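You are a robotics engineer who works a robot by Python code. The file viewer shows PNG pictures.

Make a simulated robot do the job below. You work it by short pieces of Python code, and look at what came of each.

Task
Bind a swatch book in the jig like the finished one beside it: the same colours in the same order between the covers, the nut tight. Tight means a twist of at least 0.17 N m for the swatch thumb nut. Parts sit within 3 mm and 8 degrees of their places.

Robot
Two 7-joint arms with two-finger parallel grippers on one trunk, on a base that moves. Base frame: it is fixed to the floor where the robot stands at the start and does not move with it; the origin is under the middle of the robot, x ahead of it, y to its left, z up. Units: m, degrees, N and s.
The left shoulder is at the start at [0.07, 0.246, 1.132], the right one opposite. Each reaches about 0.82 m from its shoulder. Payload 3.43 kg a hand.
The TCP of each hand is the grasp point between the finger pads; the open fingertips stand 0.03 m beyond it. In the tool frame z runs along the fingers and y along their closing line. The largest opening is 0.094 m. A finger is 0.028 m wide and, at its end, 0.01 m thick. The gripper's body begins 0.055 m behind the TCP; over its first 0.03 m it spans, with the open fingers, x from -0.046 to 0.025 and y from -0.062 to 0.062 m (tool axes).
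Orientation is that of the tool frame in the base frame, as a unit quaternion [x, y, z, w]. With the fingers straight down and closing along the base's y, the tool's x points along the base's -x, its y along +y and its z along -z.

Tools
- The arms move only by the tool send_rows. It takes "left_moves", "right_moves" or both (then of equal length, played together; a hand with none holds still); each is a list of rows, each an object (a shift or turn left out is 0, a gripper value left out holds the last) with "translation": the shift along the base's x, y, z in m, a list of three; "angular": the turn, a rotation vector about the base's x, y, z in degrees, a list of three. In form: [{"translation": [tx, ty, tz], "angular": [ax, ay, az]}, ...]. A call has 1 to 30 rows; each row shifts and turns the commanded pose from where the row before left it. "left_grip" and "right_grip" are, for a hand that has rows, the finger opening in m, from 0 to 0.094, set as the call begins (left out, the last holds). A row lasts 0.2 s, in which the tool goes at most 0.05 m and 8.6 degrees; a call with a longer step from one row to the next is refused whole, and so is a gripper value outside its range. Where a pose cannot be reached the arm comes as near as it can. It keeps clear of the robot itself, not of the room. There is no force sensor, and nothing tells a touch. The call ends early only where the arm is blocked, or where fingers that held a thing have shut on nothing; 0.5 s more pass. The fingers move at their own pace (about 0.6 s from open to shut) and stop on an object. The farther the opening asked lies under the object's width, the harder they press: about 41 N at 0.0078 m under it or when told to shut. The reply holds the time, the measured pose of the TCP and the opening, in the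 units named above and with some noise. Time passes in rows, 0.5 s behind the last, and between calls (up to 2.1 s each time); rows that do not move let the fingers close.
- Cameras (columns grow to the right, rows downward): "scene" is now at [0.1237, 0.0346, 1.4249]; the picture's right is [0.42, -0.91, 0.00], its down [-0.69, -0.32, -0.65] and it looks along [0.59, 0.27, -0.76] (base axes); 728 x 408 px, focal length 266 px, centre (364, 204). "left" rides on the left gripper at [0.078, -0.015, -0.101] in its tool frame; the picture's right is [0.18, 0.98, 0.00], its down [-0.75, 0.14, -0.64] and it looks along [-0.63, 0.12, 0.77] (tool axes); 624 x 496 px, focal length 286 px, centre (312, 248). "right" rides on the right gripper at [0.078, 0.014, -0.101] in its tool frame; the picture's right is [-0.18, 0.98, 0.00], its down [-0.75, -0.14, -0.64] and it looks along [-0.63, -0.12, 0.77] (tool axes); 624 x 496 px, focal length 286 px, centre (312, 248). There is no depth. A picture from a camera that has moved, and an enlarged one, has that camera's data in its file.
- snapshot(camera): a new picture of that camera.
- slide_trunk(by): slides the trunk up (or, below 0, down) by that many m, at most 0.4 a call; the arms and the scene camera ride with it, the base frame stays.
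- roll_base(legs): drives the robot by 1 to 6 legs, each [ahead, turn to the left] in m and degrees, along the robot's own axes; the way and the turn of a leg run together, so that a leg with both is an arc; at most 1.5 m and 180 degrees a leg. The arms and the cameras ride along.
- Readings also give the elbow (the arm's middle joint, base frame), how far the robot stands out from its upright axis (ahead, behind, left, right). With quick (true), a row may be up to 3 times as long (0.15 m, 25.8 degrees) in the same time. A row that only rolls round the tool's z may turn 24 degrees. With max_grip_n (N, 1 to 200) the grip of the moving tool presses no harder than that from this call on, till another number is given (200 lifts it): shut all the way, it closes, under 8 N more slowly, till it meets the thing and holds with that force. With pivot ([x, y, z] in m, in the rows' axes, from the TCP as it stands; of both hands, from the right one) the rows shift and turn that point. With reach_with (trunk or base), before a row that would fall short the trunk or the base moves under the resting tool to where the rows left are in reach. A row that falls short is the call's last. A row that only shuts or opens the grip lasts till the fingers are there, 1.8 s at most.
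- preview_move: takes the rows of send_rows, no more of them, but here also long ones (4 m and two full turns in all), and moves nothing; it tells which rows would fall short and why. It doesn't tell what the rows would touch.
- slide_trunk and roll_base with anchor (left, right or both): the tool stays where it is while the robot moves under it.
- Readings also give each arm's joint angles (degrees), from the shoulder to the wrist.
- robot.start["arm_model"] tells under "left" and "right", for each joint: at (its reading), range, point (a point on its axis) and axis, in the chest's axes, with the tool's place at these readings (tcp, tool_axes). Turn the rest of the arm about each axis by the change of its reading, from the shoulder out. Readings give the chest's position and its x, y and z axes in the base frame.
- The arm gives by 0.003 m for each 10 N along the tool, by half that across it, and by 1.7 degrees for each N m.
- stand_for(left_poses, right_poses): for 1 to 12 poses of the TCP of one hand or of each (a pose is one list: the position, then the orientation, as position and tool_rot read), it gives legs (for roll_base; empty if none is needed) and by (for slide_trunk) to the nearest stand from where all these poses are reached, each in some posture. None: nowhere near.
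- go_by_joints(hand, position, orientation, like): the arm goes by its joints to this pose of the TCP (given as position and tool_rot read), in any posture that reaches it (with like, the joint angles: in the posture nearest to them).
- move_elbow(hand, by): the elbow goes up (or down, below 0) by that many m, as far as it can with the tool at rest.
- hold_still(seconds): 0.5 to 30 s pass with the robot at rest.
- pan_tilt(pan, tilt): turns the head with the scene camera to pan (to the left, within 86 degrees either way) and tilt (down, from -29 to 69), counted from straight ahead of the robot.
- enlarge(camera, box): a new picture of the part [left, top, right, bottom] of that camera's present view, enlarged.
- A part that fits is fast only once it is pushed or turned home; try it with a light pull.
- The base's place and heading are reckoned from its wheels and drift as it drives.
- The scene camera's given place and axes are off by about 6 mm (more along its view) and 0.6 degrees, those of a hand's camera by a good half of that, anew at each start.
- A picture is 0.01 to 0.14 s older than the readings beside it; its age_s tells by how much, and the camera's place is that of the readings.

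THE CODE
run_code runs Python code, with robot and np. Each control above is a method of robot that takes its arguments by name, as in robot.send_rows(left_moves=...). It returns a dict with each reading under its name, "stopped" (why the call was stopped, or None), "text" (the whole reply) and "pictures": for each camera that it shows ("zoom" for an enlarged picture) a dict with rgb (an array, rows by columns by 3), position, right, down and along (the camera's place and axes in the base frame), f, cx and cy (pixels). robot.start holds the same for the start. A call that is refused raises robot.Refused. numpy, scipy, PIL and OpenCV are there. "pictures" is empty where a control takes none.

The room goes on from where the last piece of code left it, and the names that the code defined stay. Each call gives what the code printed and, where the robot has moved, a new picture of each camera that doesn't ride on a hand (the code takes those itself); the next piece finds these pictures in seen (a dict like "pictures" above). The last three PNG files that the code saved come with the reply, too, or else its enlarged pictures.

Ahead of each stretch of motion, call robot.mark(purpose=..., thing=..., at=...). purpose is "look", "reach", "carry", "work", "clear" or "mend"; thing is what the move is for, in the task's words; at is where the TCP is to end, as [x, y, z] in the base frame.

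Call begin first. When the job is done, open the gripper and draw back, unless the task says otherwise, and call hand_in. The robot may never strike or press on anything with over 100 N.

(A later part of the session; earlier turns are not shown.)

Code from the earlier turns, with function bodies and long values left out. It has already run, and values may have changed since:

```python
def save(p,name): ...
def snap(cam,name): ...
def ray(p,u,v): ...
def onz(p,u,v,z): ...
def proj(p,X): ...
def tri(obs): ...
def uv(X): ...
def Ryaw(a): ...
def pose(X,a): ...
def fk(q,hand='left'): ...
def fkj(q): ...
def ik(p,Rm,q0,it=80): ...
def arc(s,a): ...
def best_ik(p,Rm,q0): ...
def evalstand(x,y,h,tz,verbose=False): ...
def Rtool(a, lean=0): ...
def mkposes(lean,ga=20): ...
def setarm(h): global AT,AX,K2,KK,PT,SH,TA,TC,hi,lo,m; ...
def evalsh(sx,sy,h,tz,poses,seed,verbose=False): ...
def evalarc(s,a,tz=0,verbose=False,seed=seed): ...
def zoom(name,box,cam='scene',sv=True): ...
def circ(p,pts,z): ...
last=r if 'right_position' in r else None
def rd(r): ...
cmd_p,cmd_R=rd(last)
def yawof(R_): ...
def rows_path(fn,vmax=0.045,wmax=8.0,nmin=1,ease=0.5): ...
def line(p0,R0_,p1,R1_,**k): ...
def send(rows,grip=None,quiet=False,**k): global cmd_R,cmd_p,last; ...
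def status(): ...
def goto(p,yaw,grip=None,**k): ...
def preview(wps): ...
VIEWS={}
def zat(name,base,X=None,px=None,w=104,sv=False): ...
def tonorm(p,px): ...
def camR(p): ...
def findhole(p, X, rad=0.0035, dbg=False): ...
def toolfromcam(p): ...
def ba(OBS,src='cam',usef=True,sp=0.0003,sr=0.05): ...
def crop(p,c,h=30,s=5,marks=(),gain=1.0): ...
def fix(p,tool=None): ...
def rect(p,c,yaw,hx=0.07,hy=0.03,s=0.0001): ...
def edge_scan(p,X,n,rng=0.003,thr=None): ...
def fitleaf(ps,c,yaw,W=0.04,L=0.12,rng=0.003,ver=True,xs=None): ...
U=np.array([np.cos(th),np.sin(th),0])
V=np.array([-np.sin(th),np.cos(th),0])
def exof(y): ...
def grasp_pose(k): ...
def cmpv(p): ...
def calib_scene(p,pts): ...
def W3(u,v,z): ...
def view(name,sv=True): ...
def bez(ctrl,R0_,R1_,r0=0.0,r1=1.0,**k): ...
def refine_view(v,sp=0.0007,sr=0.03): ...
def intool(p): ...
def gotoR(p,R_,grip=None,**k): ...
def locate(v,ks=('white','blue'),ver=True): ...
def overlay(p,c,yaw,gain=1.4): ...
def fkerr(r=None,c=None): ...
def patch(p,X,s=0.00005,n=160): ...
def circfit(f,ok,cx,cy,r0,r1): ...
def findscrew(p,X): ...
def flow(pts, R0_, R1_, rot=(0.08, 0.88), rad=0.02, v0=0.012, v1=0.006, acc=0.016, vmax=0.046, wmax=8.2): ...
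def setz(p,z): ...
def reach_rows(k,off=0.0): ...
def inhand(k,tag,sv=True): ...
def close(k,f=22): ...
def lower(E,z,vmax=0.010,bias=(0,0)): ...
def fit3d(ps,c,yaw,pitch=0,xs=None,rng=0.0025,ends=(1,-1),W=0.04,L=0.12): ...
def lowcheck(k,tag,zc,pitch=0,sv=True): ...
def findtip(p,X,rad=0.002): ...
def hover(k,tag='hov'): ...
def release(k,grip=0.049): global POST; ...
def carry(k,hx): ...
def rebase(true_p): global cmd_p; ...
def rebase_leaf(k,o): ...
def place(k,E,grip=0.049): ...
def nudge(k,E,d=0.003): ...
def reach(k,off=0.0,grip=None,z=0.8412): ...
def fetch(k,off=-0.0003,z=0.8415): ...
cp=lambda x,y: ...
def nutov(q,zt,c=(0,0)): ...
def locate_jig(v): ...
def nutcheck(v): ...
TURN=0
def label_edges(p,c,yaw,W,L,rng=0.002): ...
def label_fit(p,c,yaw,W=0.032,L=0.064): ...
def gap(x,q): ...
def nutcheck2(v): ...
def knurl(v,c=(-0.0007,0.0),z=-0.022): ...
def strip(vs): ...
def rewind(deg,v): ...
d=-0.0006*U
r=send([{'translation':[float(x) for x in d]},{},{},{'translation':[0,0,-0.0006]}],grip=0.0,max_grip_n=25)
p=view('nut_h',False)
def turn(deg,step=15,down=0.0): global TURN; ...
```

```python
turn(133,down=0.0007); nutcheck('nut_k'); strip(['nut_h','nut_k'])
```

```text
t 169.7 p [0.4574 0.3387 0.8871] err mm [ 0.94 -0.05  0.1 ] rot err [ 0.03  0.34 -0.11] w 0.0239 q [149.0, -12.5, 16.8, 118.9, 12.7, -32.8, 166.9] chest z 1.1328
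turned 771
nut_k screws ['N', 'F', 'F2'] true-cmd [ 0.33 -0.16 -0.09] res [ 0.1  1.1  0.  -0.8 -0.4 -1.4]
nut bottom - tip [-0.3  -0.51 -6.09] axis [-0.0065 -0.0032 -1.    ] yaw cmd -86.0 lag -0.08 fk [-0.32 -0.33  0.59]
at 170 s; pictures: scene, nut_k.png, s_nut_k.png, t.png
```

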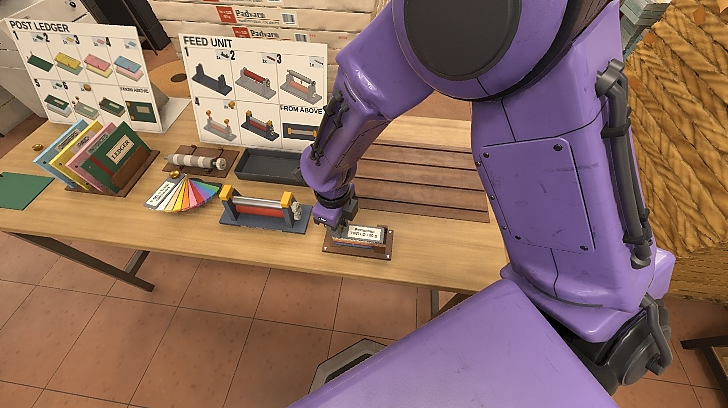

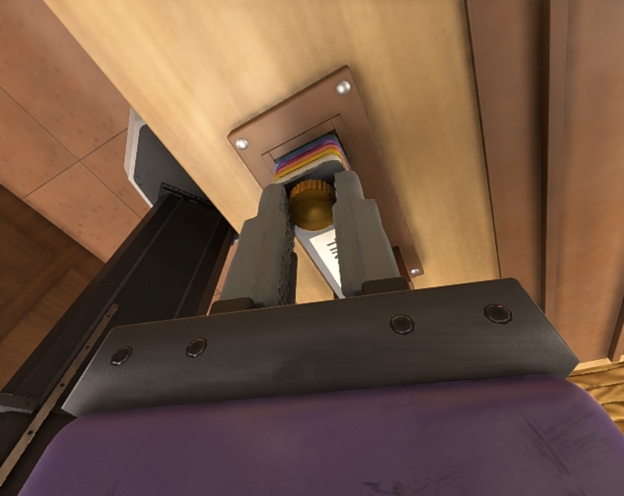

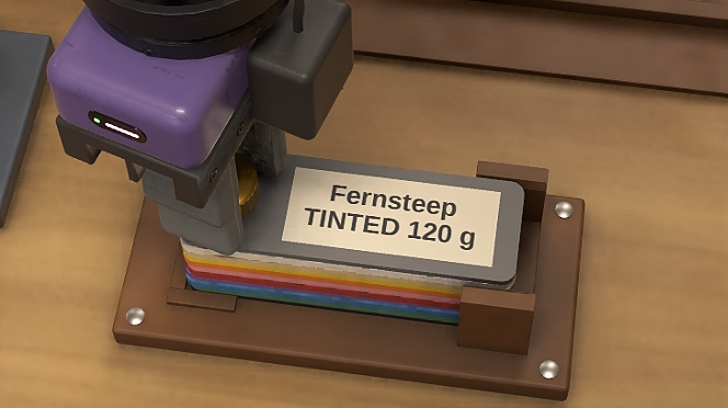

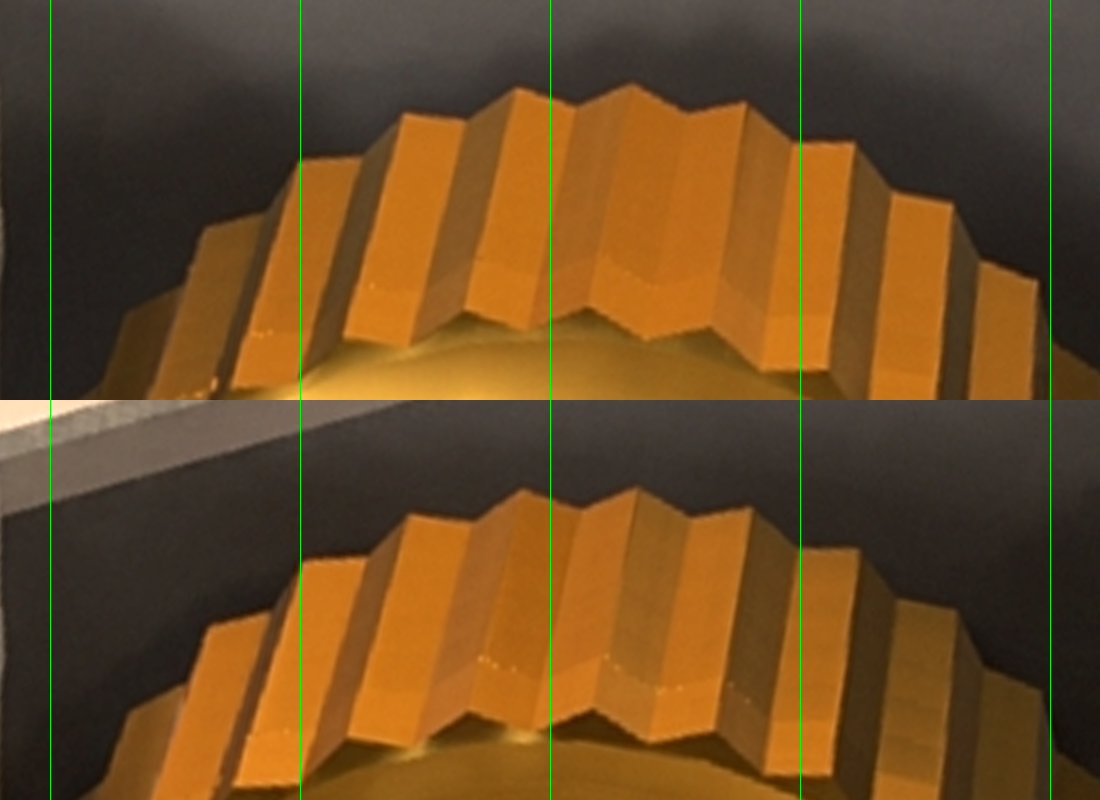

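```python
def rewind(deg,up):
    n=int(np.ceil(deg/22)); rows=[{'translation':[0,0,float(up)]}]+[{'angular':[0,0,deg/n]}]*n
    t=robot.preview_move(right_moves=rows)['text']; assert 'every row' in t,t
    robot.mark(purpose='work',thing='swatch thumb nut',at=[float(x) for x in cmd_p])
    send(rows[:1],grip=0.040,quiet=True); assert last['right_gripper_width']>0.033,last['right_gripper_width']
    send(rows[1:])
rewind(385,0.0008); nutcheck('nut_l')
```

```text
t 174.5 p [0.4573 0.3394 0.8878] err mm [0.84 0.65 0.  ] rot err [-0.01 -0.02 -0.08] w 0.0399 q [103.7, 41.4, 66.7, 118.8, -62.2, -86.6, -143.4] chest z 1.1316
nut_l screws ['N', 'F'] true-cmd [ 0.34  0.5  -0.14] res [-0.  -0.1  0.   0. ]
nut bottom - tip [-0.23  0.08 -5.34] axis [-0.001  -0.0037 -1.    ] yaw cmd -61.0 lag 0.04 fk [0.44 0.08 0.34]
at 175 s; pictures: scene, nut_l.png, t.png, s_nut_l.png
```

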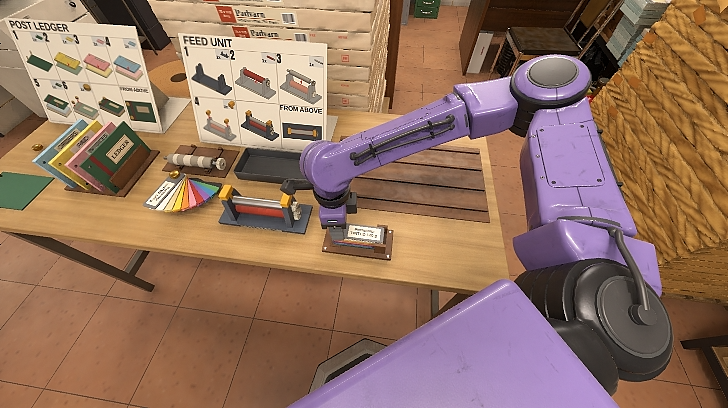

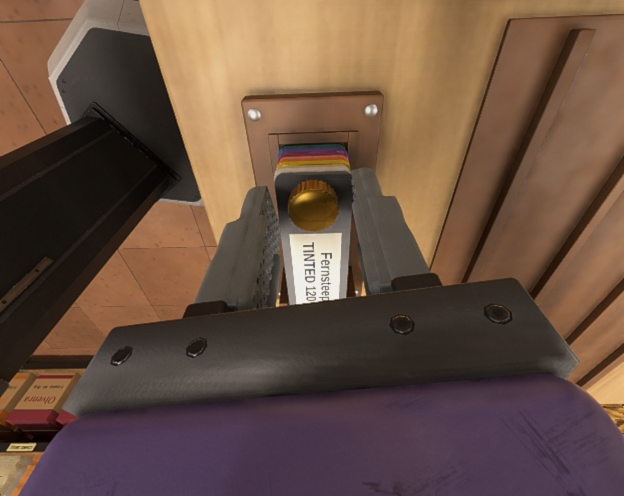

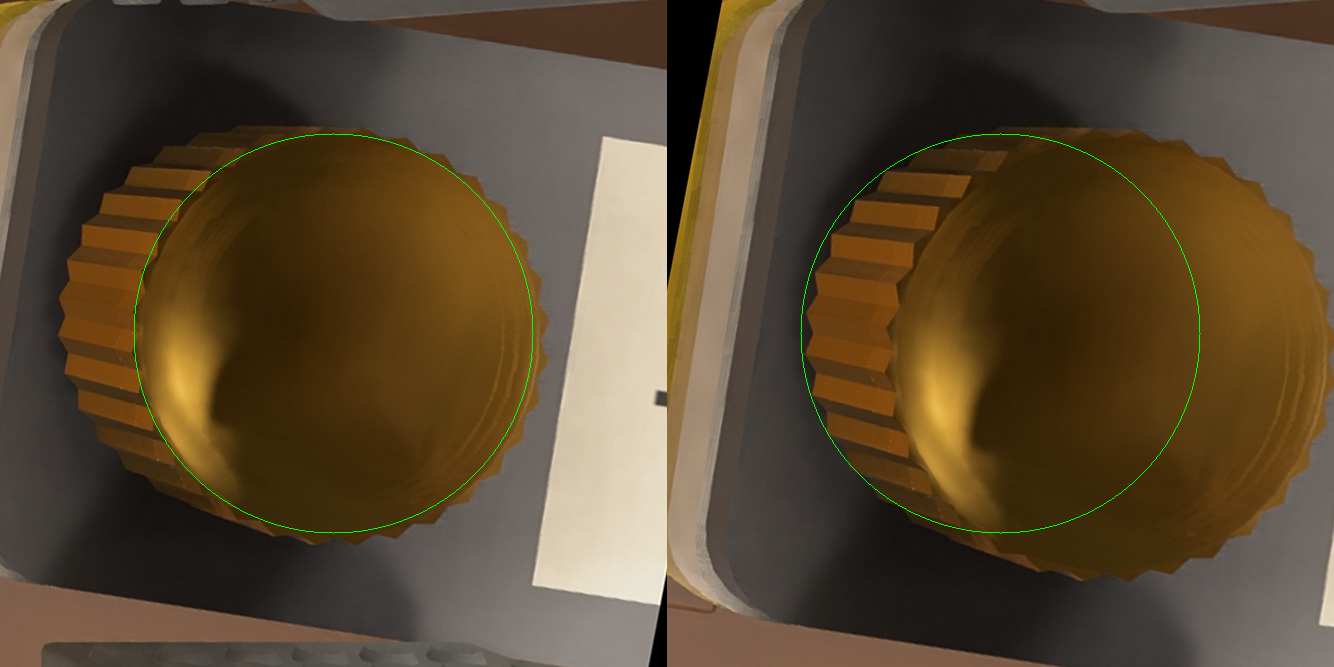

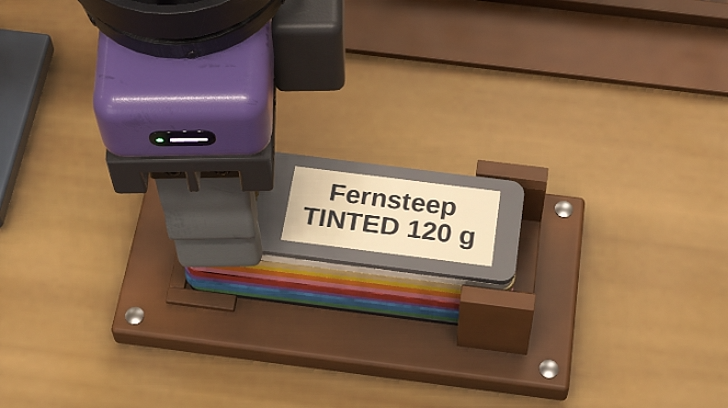

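```python
d=-0.0005*V; NT=np.array([-0.0002,0,0.0318])
r=send([{'translation':[float(x) for x in d]},{},{},{}],grip=0.0,max_grip_n=25); assert 0.02<r['right_gripper_width']<0.026
p=view('nut_m',False); zat('nut_m_h',p,px=proj(intool(p),[0,0,-0.024])+[0,-4],w=104)
turn(125,down=0.001); nutcheck2('nut_n'); strip(['nut_m','nut_n'])
```

```text
t 176.3 p [0.4575 0.3387 0.8876] err mm [ 0.86  0.42 -0.2 ] rot err [-0.11  0.04 -0.08] w 0.0242 q [103.7, 41.5, 66.6, 118.9, -62.2, -86.5, -143.5] chest z 1.1315
t 178.7 p [0.4562 0.3376 0.8872] err mm [-0.44 -0.68  0.4 ] rot err [ 0.18 -0.09 -0.54] w 0.0242 q [119.7, 34.0, 50.0, 119.5, -58.5, -69.7, -25.2] chest z 1.1312
turned 896
nut_n screws ['F'] true-cmd [0.   0.09 0.17] res [-0.  0.]
nut bottom - tip [-0.62 -0.61 -6.83] axis [-0.0019  0.0069 -1.    ] yaw cmd 174.0 lag -0.56 fk [-0.77  0.15  0.38]
label [546.0316  99.2419 853.7   ] yaw -70.08 W,L [30.0637 74.8949] 91 0.002
nut gap over cover mm: by L 1.44 by W 1.28
at 179 s; pictures: scene, nut_n.png, s_nut_n.png, t.png
```

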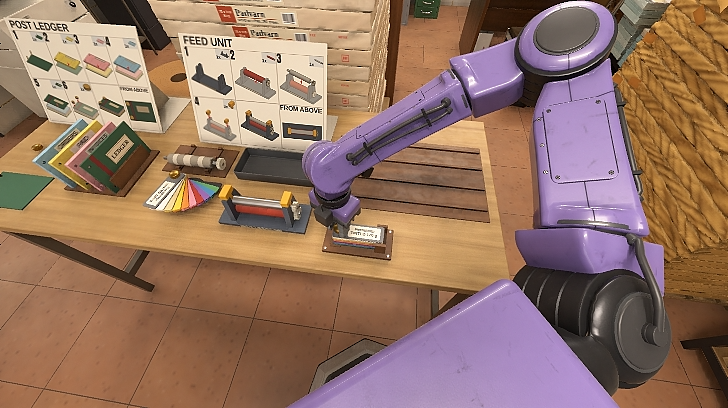

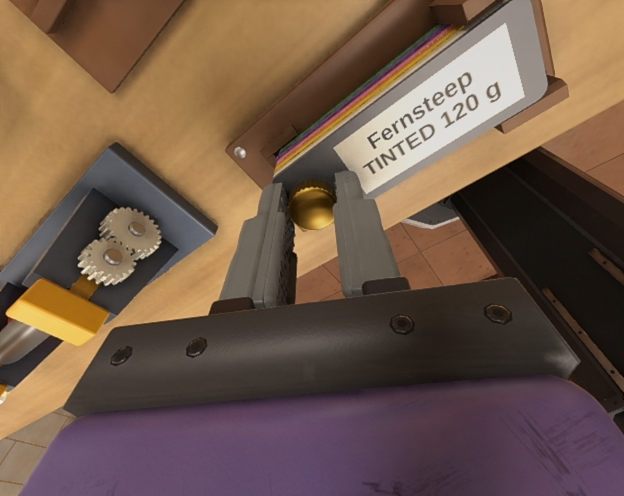

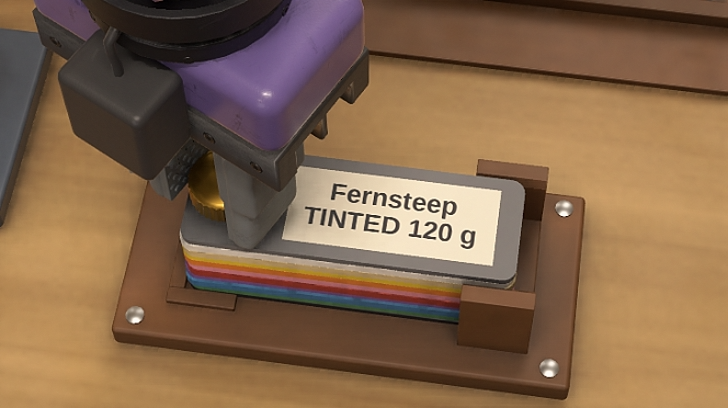

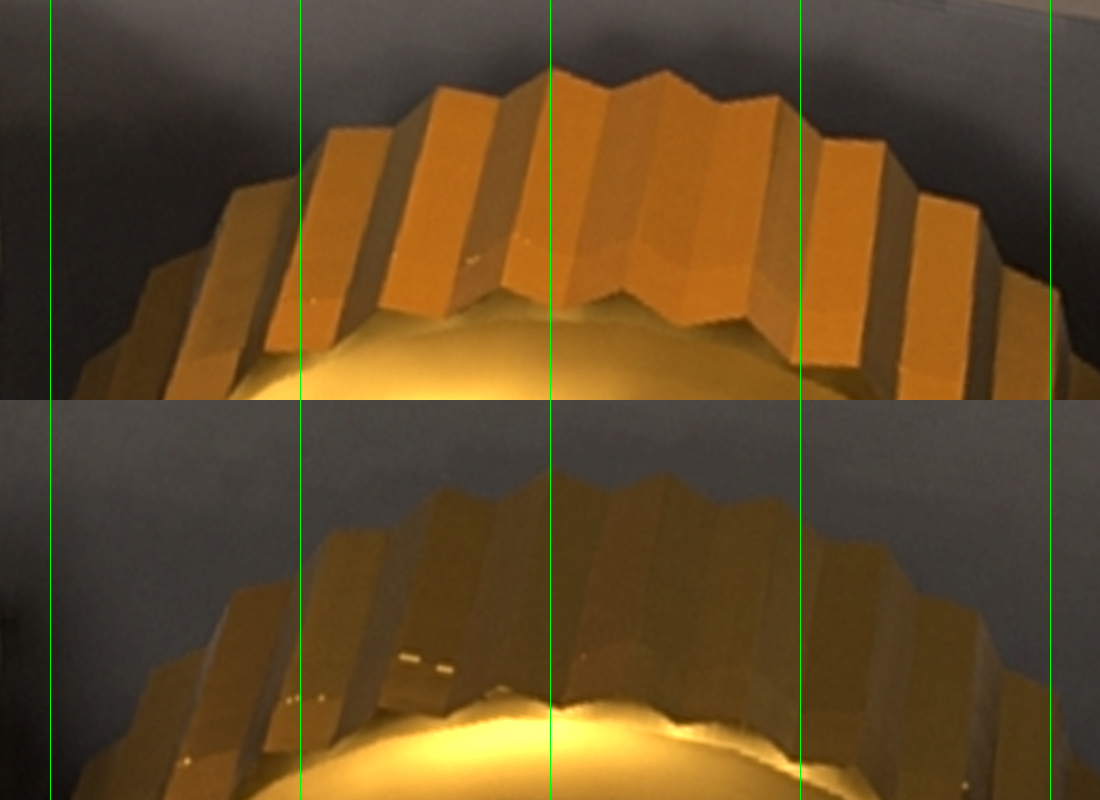

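```python
turn(125,down=0.0005); nutcheck2('nut_o'); strip(['nut_m','nut_o'])
```

```text
t 181.2 p [0.4562 0.3386 0.887 ] err mm [-0.44  0.32  0.7 ] rot err [ 0.09 -0.07 -0.23] w 0.0242 q [136.9, 15.0, 31.4, 119.2, -42.3, -46.3, 81.2] chest z 1.1325
turned 1021
nut_o screws ['N', 'N2'] true-cmd [ 0.11  0.15 -0.34] res [ 0.1 -0.2 -0.1  0.5]
nut bottom - tip [-0.02 -0.73 -7.83] axis [ 0.0043  0.0033 -1.    ] yaw cmd 49.0 lag -0.34 fk [1.8  0.68 0.75]
label [545.0357  99.429  853.7   ] yaw -69.87 W,L [29.9611 74.6249] 83 0.004
nut gap over cover mm: by L 0.91 by W 0.72
at 181 s; pictures: scene, nut_o.png, s_nut_o.png, t.png
```

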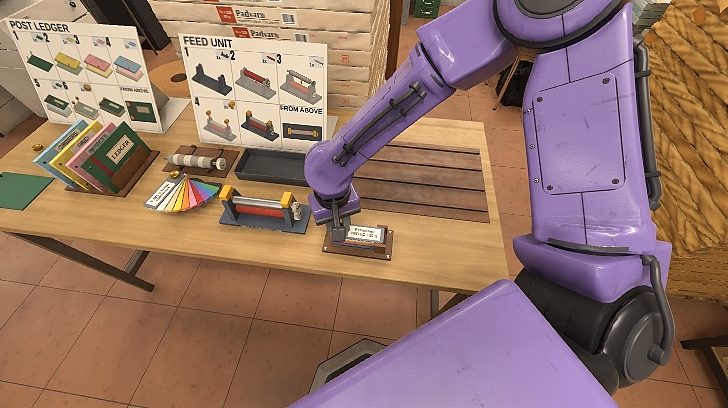

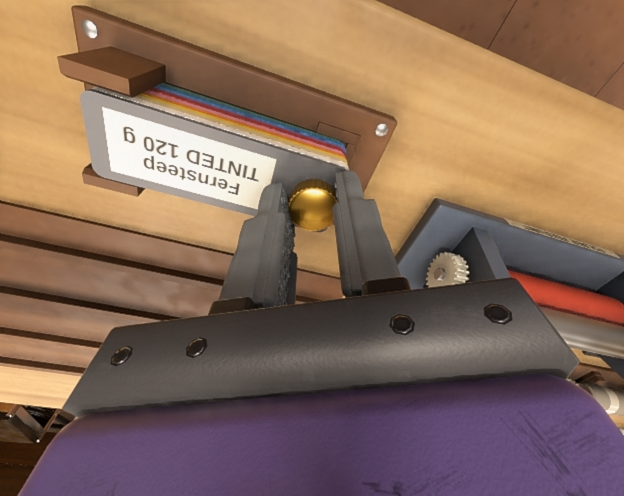

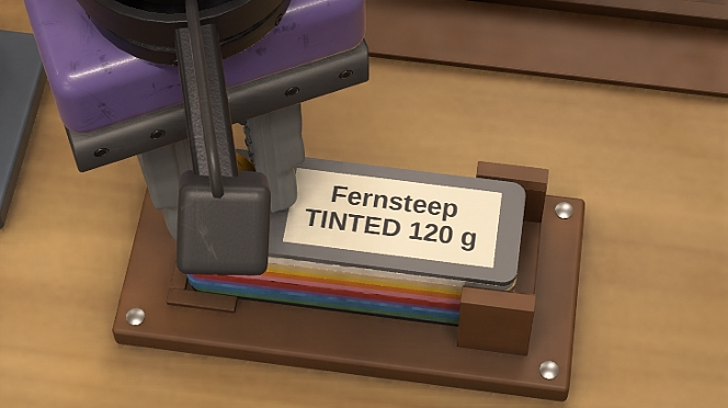

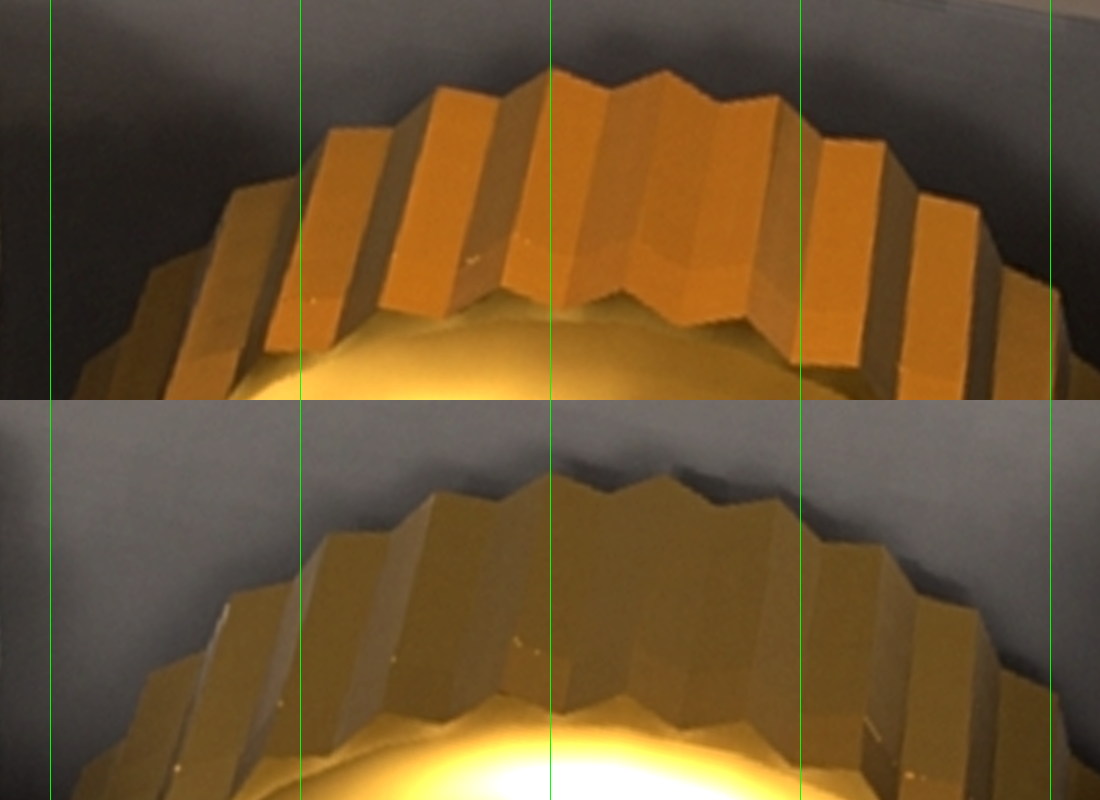

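```python
turn(65,step=10,down=0.0003); nutcheck2('nut_p'); strip(['nut_m','nut_p'])
```

```text
t 183.1 p [0.4562 0.3381 0.8869] err mm [-0.44 -0.18  0.9 ] rot err [ 0.17 -0.08 -0.21] w 0.0242 q [143.9, 1.2, 23.3, 119.1, -20.6, -35.7, 125.6] chest z 1.1329
turned 1086
nut_p screws ['N', 'F', 'N2'] true-cmd [-0.15 -0.05  0.35] res [-1.3  0.2  1.2 -0.   1.5 -1. ]
nut bottom - tip [-0.3  -1.25 -7.45] axis [ 0.0053 -0.0002 -1.    ] yaw cmd -16.0 lag -0.28 fk [ 1.51 -0.09  0.77]
label [545.2037  99.6406 853.7   ] yaw -69.94 W,L [30.1159 75.1021] 46 0.024
nut gap over cover mm: by L 0.47 by W 0.43
at 183 s; pictures: scene, nut_p.png, s_nut_p.png, t.png
```

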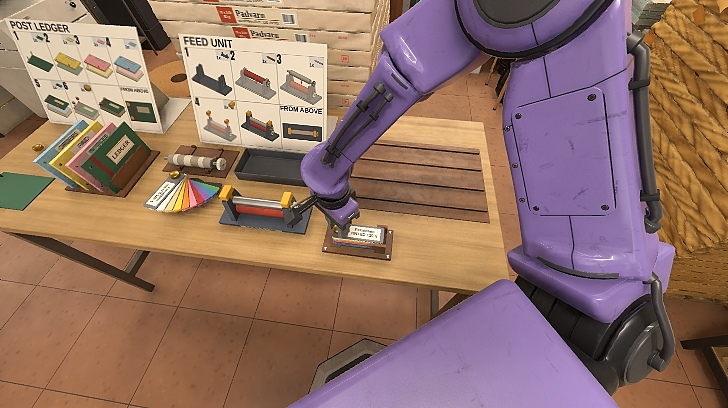

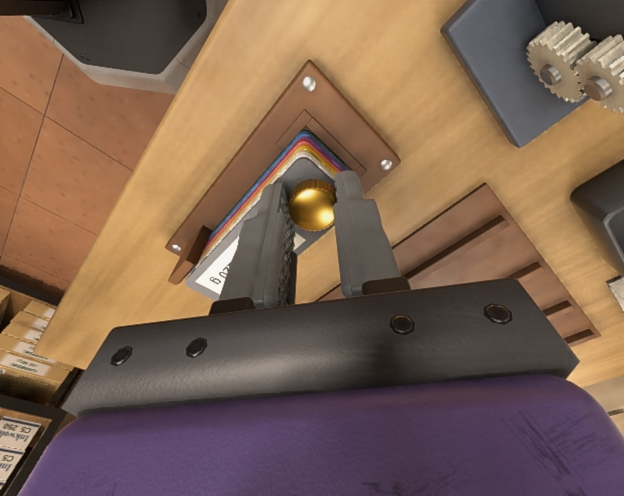

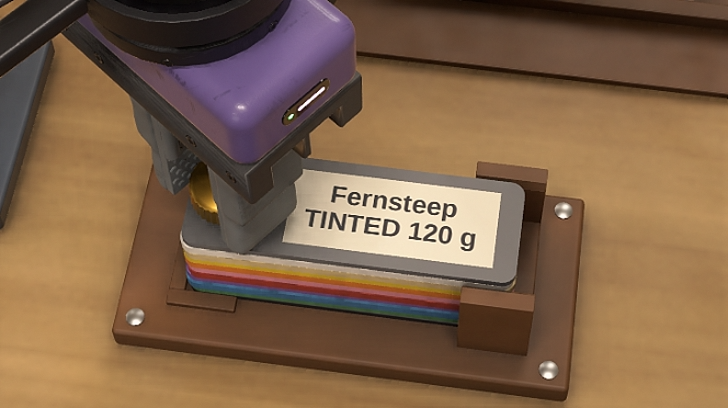

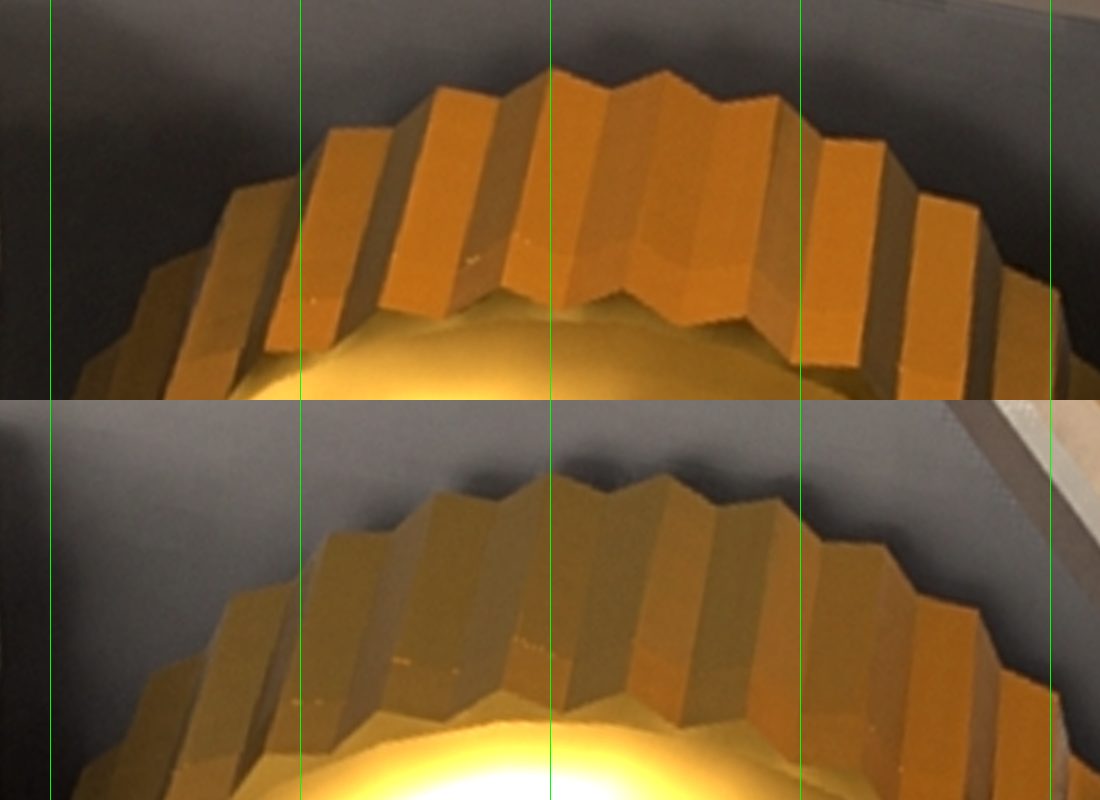

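```python
turn(72,step=10); nutcheck('nut_q'); strip(['nut_m','nut_q'])
```

```text
t 185.3 p [0.4566 0.3392 0.8863] err mm [-0.04  0.92  0.3 ] rot err [ 0.29 -0.06 -0.54] w 0.0242 q [149.2, -13.4, 16.6, 119.1, 13.9, -32.3, 168.3] chest z 1.1323
turned 1158
nut_q screws ['N', 'F', 'F2'] true-cmd [ 0.5  -0.21  0.13] res [-0.2  0.3  0.3 -0.2 -0.6 -0.6]
nut bottom - tip [-0.12 -1.4  -7.67] axis [-0.0032 -0.0004 -1.    ] yaw cmd -88.0 lag -0.46 fk [ 1.01 -0.54  0.01]
at 185 s; pictures: scene, nut_q.png, s_nut_q.png, t.png
```

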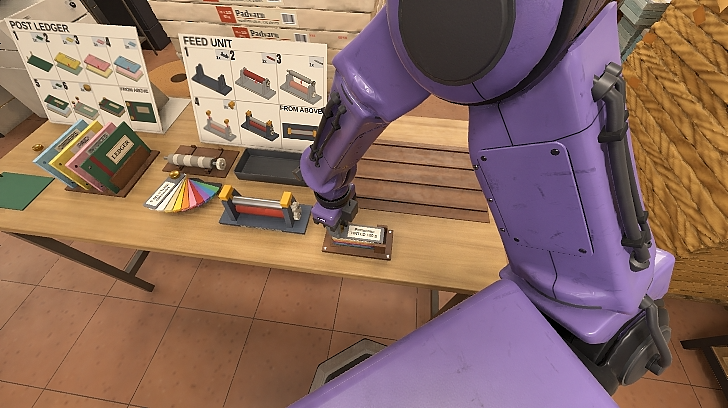

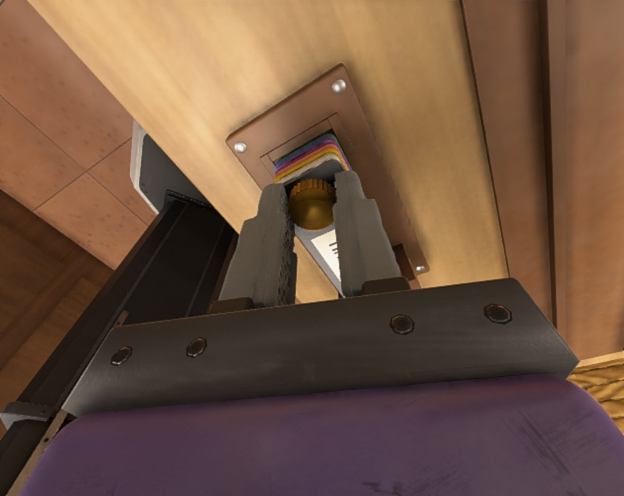

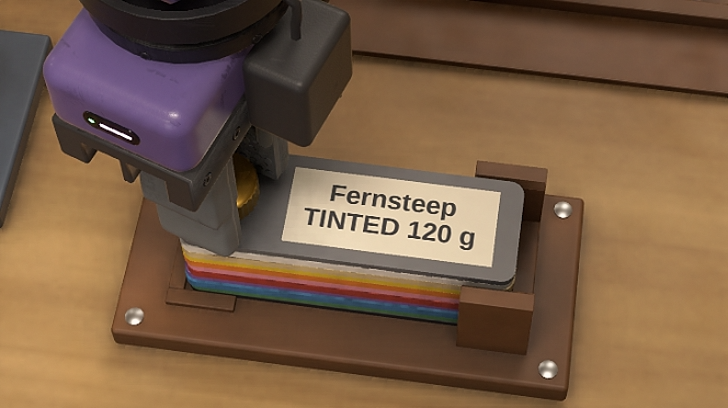

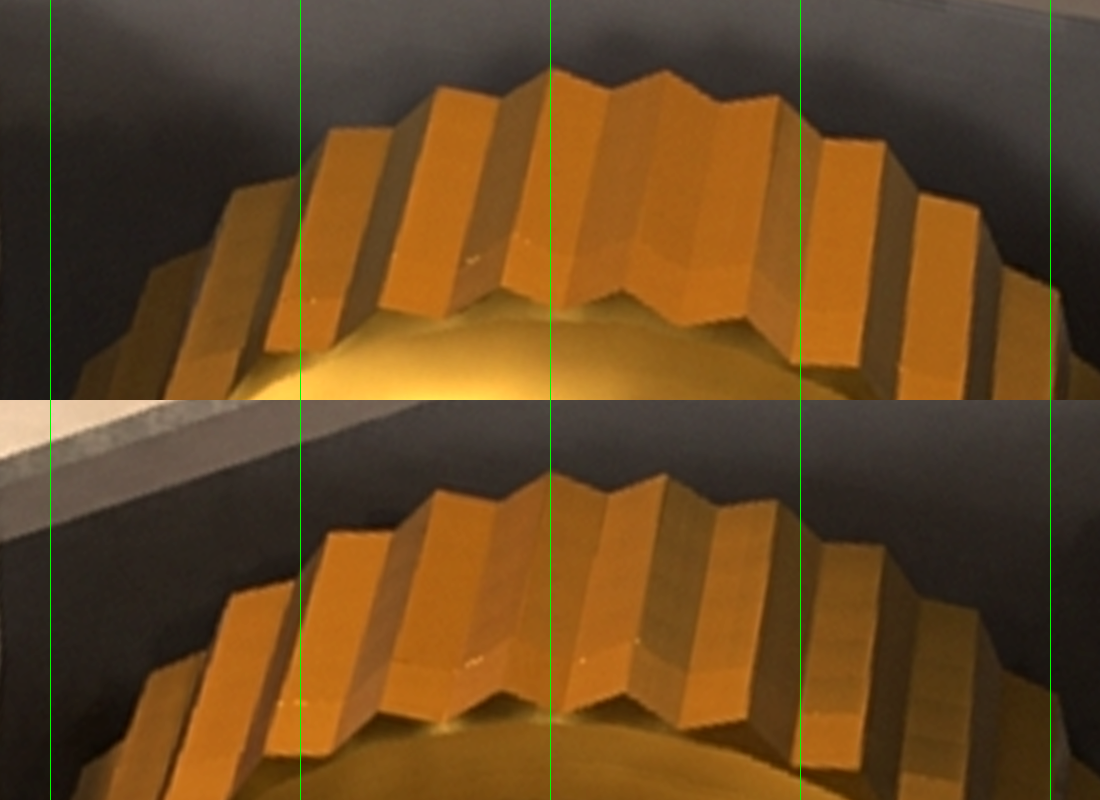

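```python
rewind(290,0.001); nutcheck2('nut_r')
```

```text
t 189.4 p [0.4562 0.3395 0.8861] err mm [-0.44  1.22 -0.9 ] rot err [-0.2  -0.15  0.01] w 0.0399 q [116.2, 35.8, 53.3, 119.1, -59.4, -73.5, -52.2] chest z 1.1317
nut_r screws ['F', 'F2'] true-cmd [ 0.43  0.01 -1.63] res [-0.1 -0.5  0.2  1.5]
nut bottom - tip [-0.37 -1.05 -8.43] axis [-0.0037 -0.0025 -1.    ] yaw cmd -158.0 lag 0.11 fk [ 0.34  0.09 -1.15]
label [546.8574 100.7109 853.7   ] yaw -69.92 W,L [29.9711 76.9019] 78 0.003
nut gap over cover mm: by L -3.52 by W 0.08
at 189 s; pictures: scene, nut_r.png, t.png, s_nut_r.png
```

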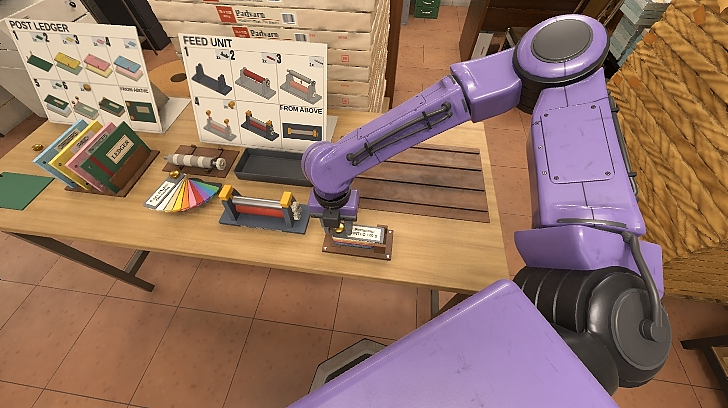

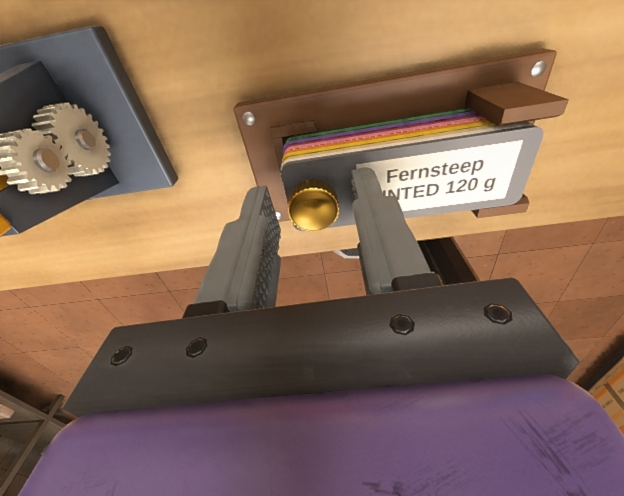

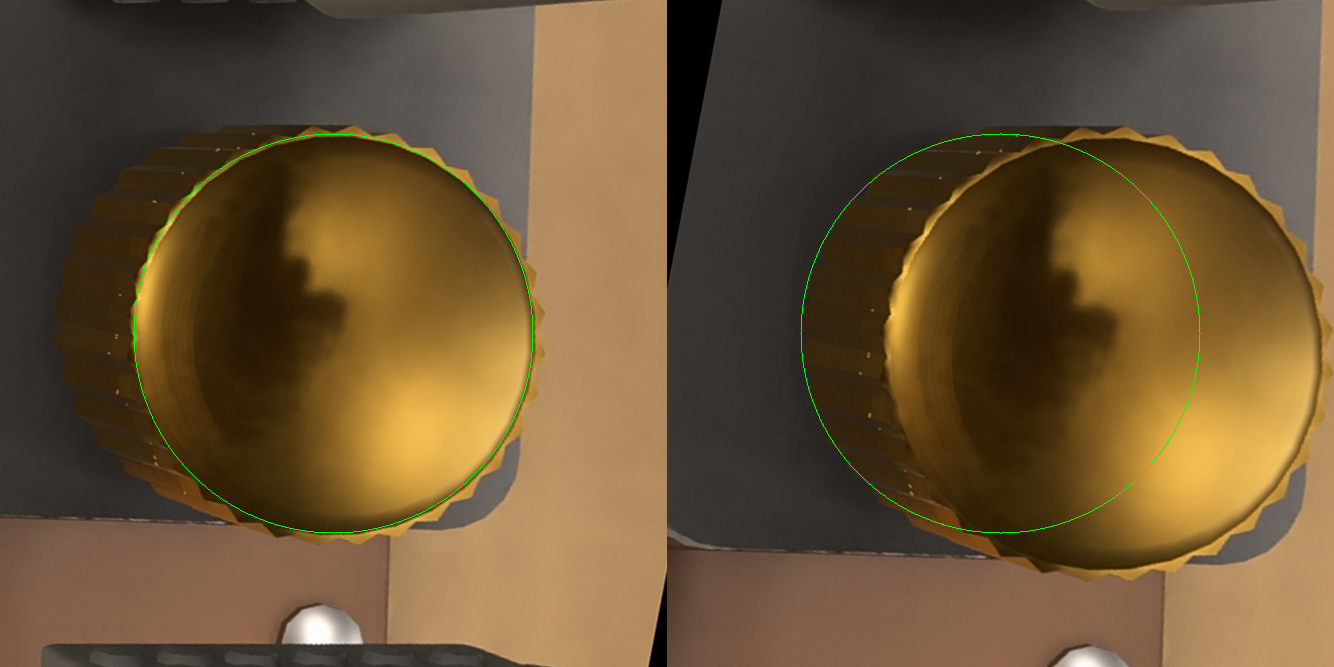

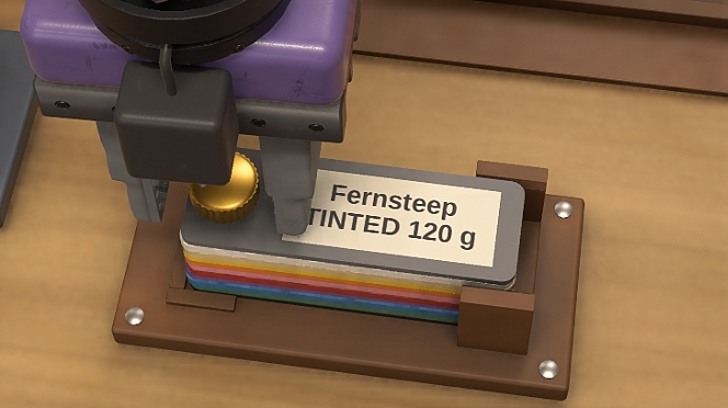

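```python
r=send([{}],grip=0.0,max_grip_n=25); assert 0.02<r['right_gripper_width']<0.026
NT=np.array([0,0,0.0314])
p=view('nut_s',False); zat('nut_s_h',p,px=proj(intool(p),[0,0,-0.024])+[0,-4],w=104); print('lag',(p['tool'][1]*cmd_R.inv()).as_rotvec(degrees=True))
turn(55,step=10,down=0.0012); nutcheck2('nut_t'); strip(['nut_s','nut_t'])
```

```text
t 190.9 p [0.4568 0.3397 0.8867] err mm [ 0.16  1.42 -0.3 ] rot err [-0.09 -0.13 -0.1 ] w 0.0242 q [116.2, 35.9, 53.3, 119.1, -59.5, -73.4, -52.2] chest z 1.1317
lag [-0.1081  0.0175 -0.0178]
t 192.7 p [0.4569 0.3394 0.8866] err mm [0.26 1.12 0.8 ] rot err [ 0.05  0.07 -0.13] w 0.0242 q [124.2, 30.4, 44.9, 119.4, -56.2, -64.0, -1.9] chest z 1.132
turned 1213
nut_t screws ['F'] true-cmd [ 0.3  -0.24 -0.55] res [-0. -0.]
nut bottom - tip [-0.25 -1.08 -8.15] axis [-0.0045  0.0045 -1.    ] yaw cmd 147.0 lag -0.21 fk [ 1.16 -0.12  0.25]
label [546.3087 134.5528 853.7   ] yaw -70.05 W,L [29.989  13.1899] 46 0.02
nut gap over cover mm: by L 602.18 by W 0.28
at 193 s; pictures: scene, nut_t.png, s_nut_t.png, t.png
```

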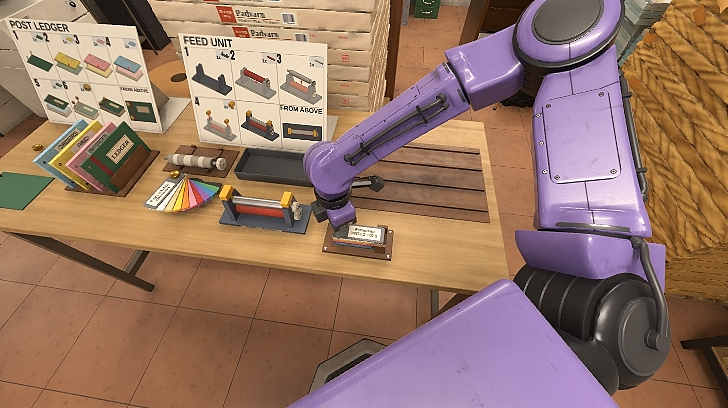

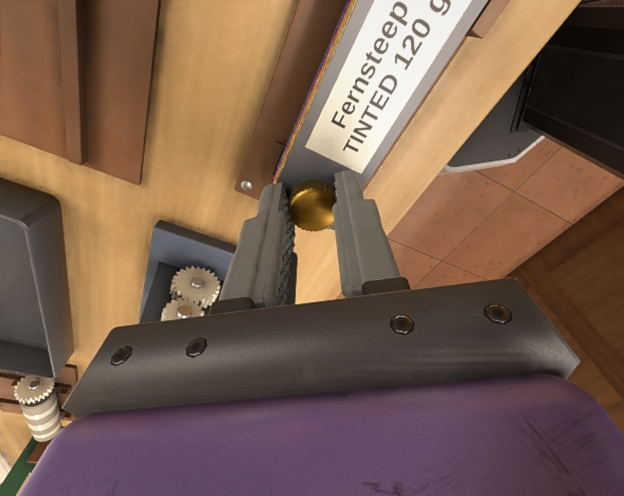

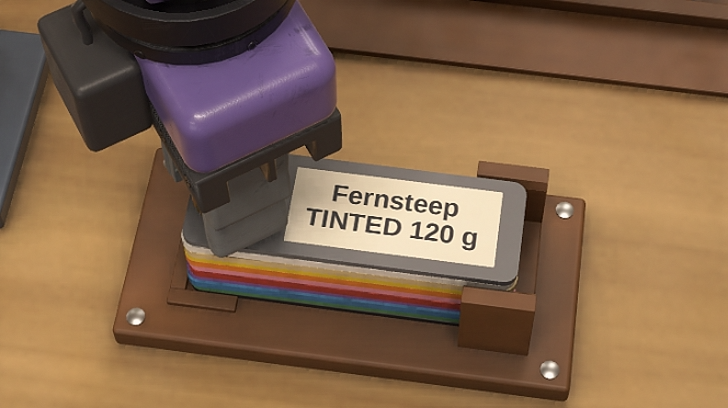

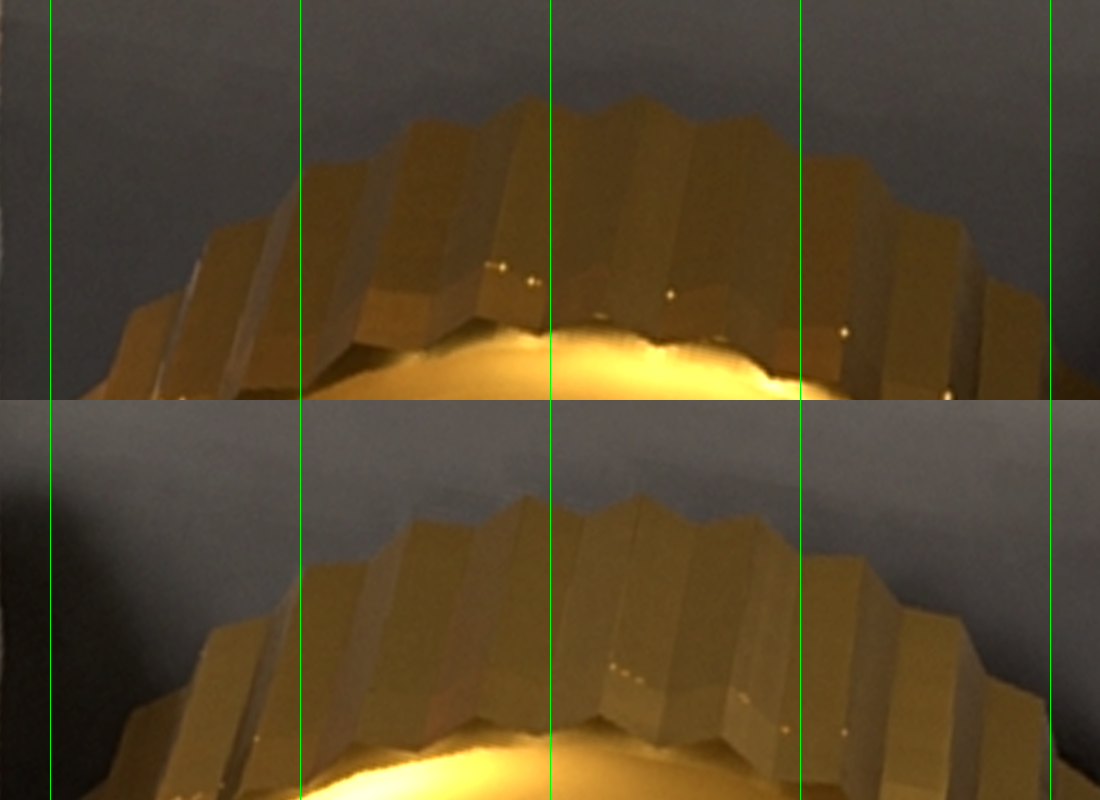

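```python
turn(45,step=9); nutcheck2('nut_u'); strip(['nut_s','nut_u'])
```

```text
t 194.2 p [0.4572 0.3396 0.8867] err mm [0.56 1.32 0.9 ] rot err [-0.07  0.12 -0.14] w 0.0242 q [130.3, 24.0, 38.4, 119.3, -51.2, -56.0, 37.5] chest z 1.1321
turned 1258
nut_u screws ['N'] true-cmd [ 0.34 -0.23 -0.63] res [-0. -0.]
nut bottom - tip [-0.13 -1.11 -8.23] axis [-0.0021  0.0039 -1.    ] yaw cmd 102.0 lag -0.14 fk [ 0.79 -0.08  0.12]
label too many indices for array: array is 1-dimensional, but 2 were indexed
at 194 s; pictures: scene, nut_u.png, s_nut_u.png, t.png
```

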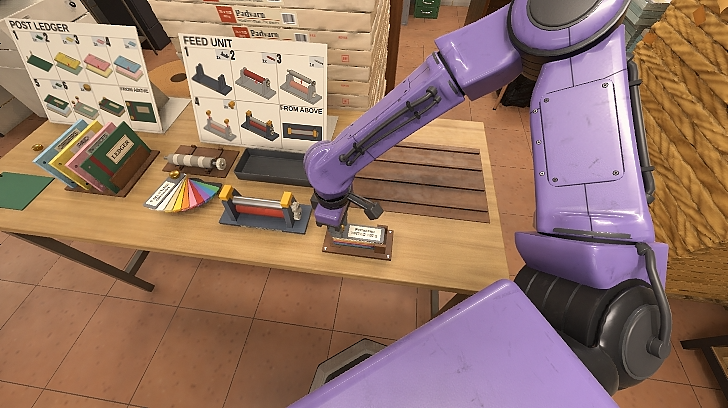

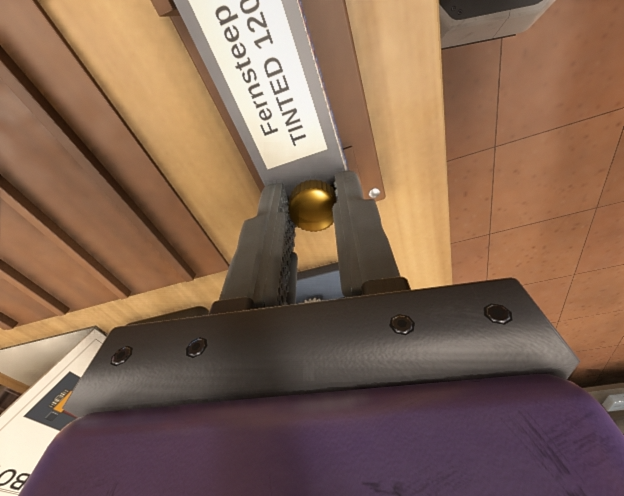

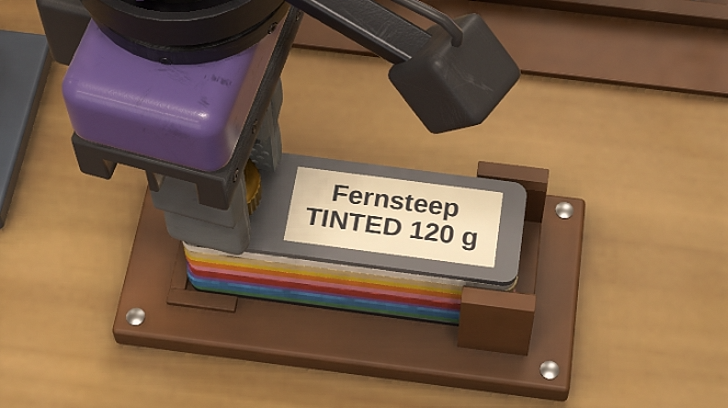

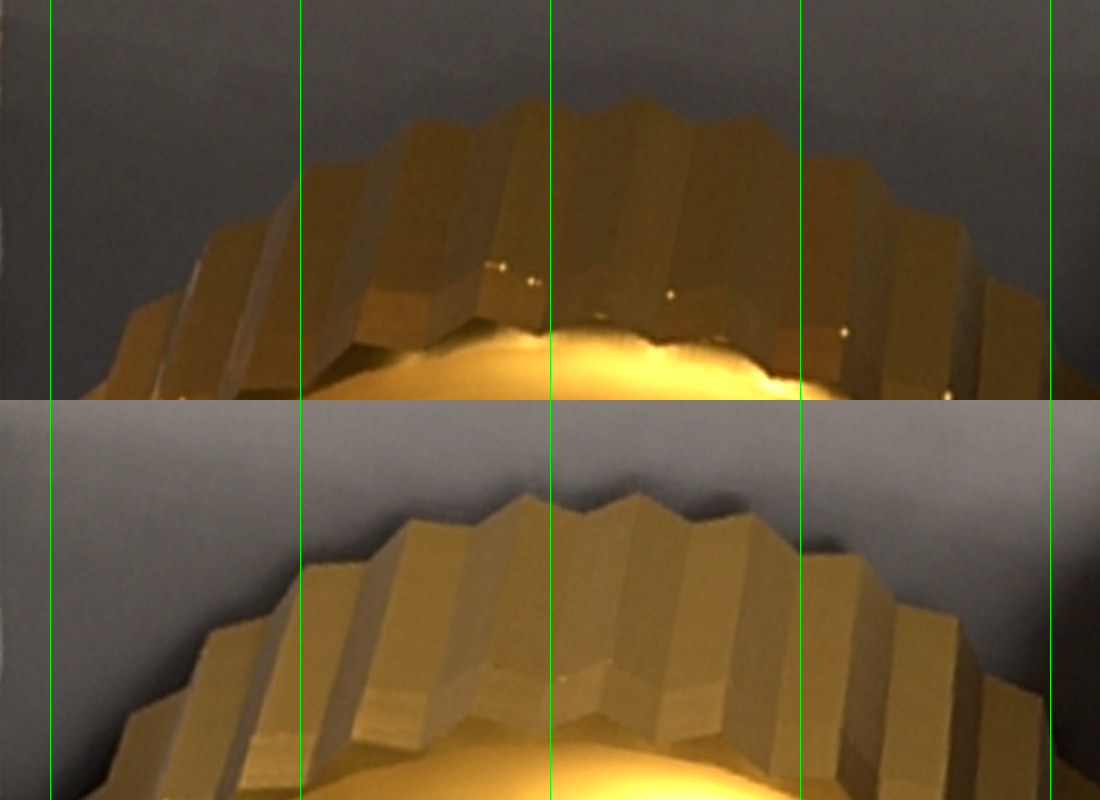

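```python
turn(45,step=9); nutcheck2('nut_v'); strip(['nut_s','nut_v'])
```

```text
t 195.9 p [0.457  0.3396 0.8864] err mm [0.36 1.32 0.6 ] rot err [ 0.02  0.04 -0.18] w 0.0242 q [136.9, 14.9, 31.3, 119.3, -42.1, -46.2, 72.8] chest z 1.1321
turned 1303
nut_v screws ['N'] true-cmd [-0.09 -0.2  -0.38] res [-0. -0.]
nut bottom - tip [-0.51 -1.25 -7.98] axis [ 0.0017 -0.0003 -1.    ] yaw cmd 57.0 lag -0.18 fk [0.79 0.01 0.02]
label [545.2345  98.971  853.7   ] yaw -70.03 W,L [30.1339 74.9569] 86 0.006
nut gap over cover mm: by L 0.19 by W -0.17
at 196 s; pictures: scene, nut_v.png, s_nut_v.png, t.png
```

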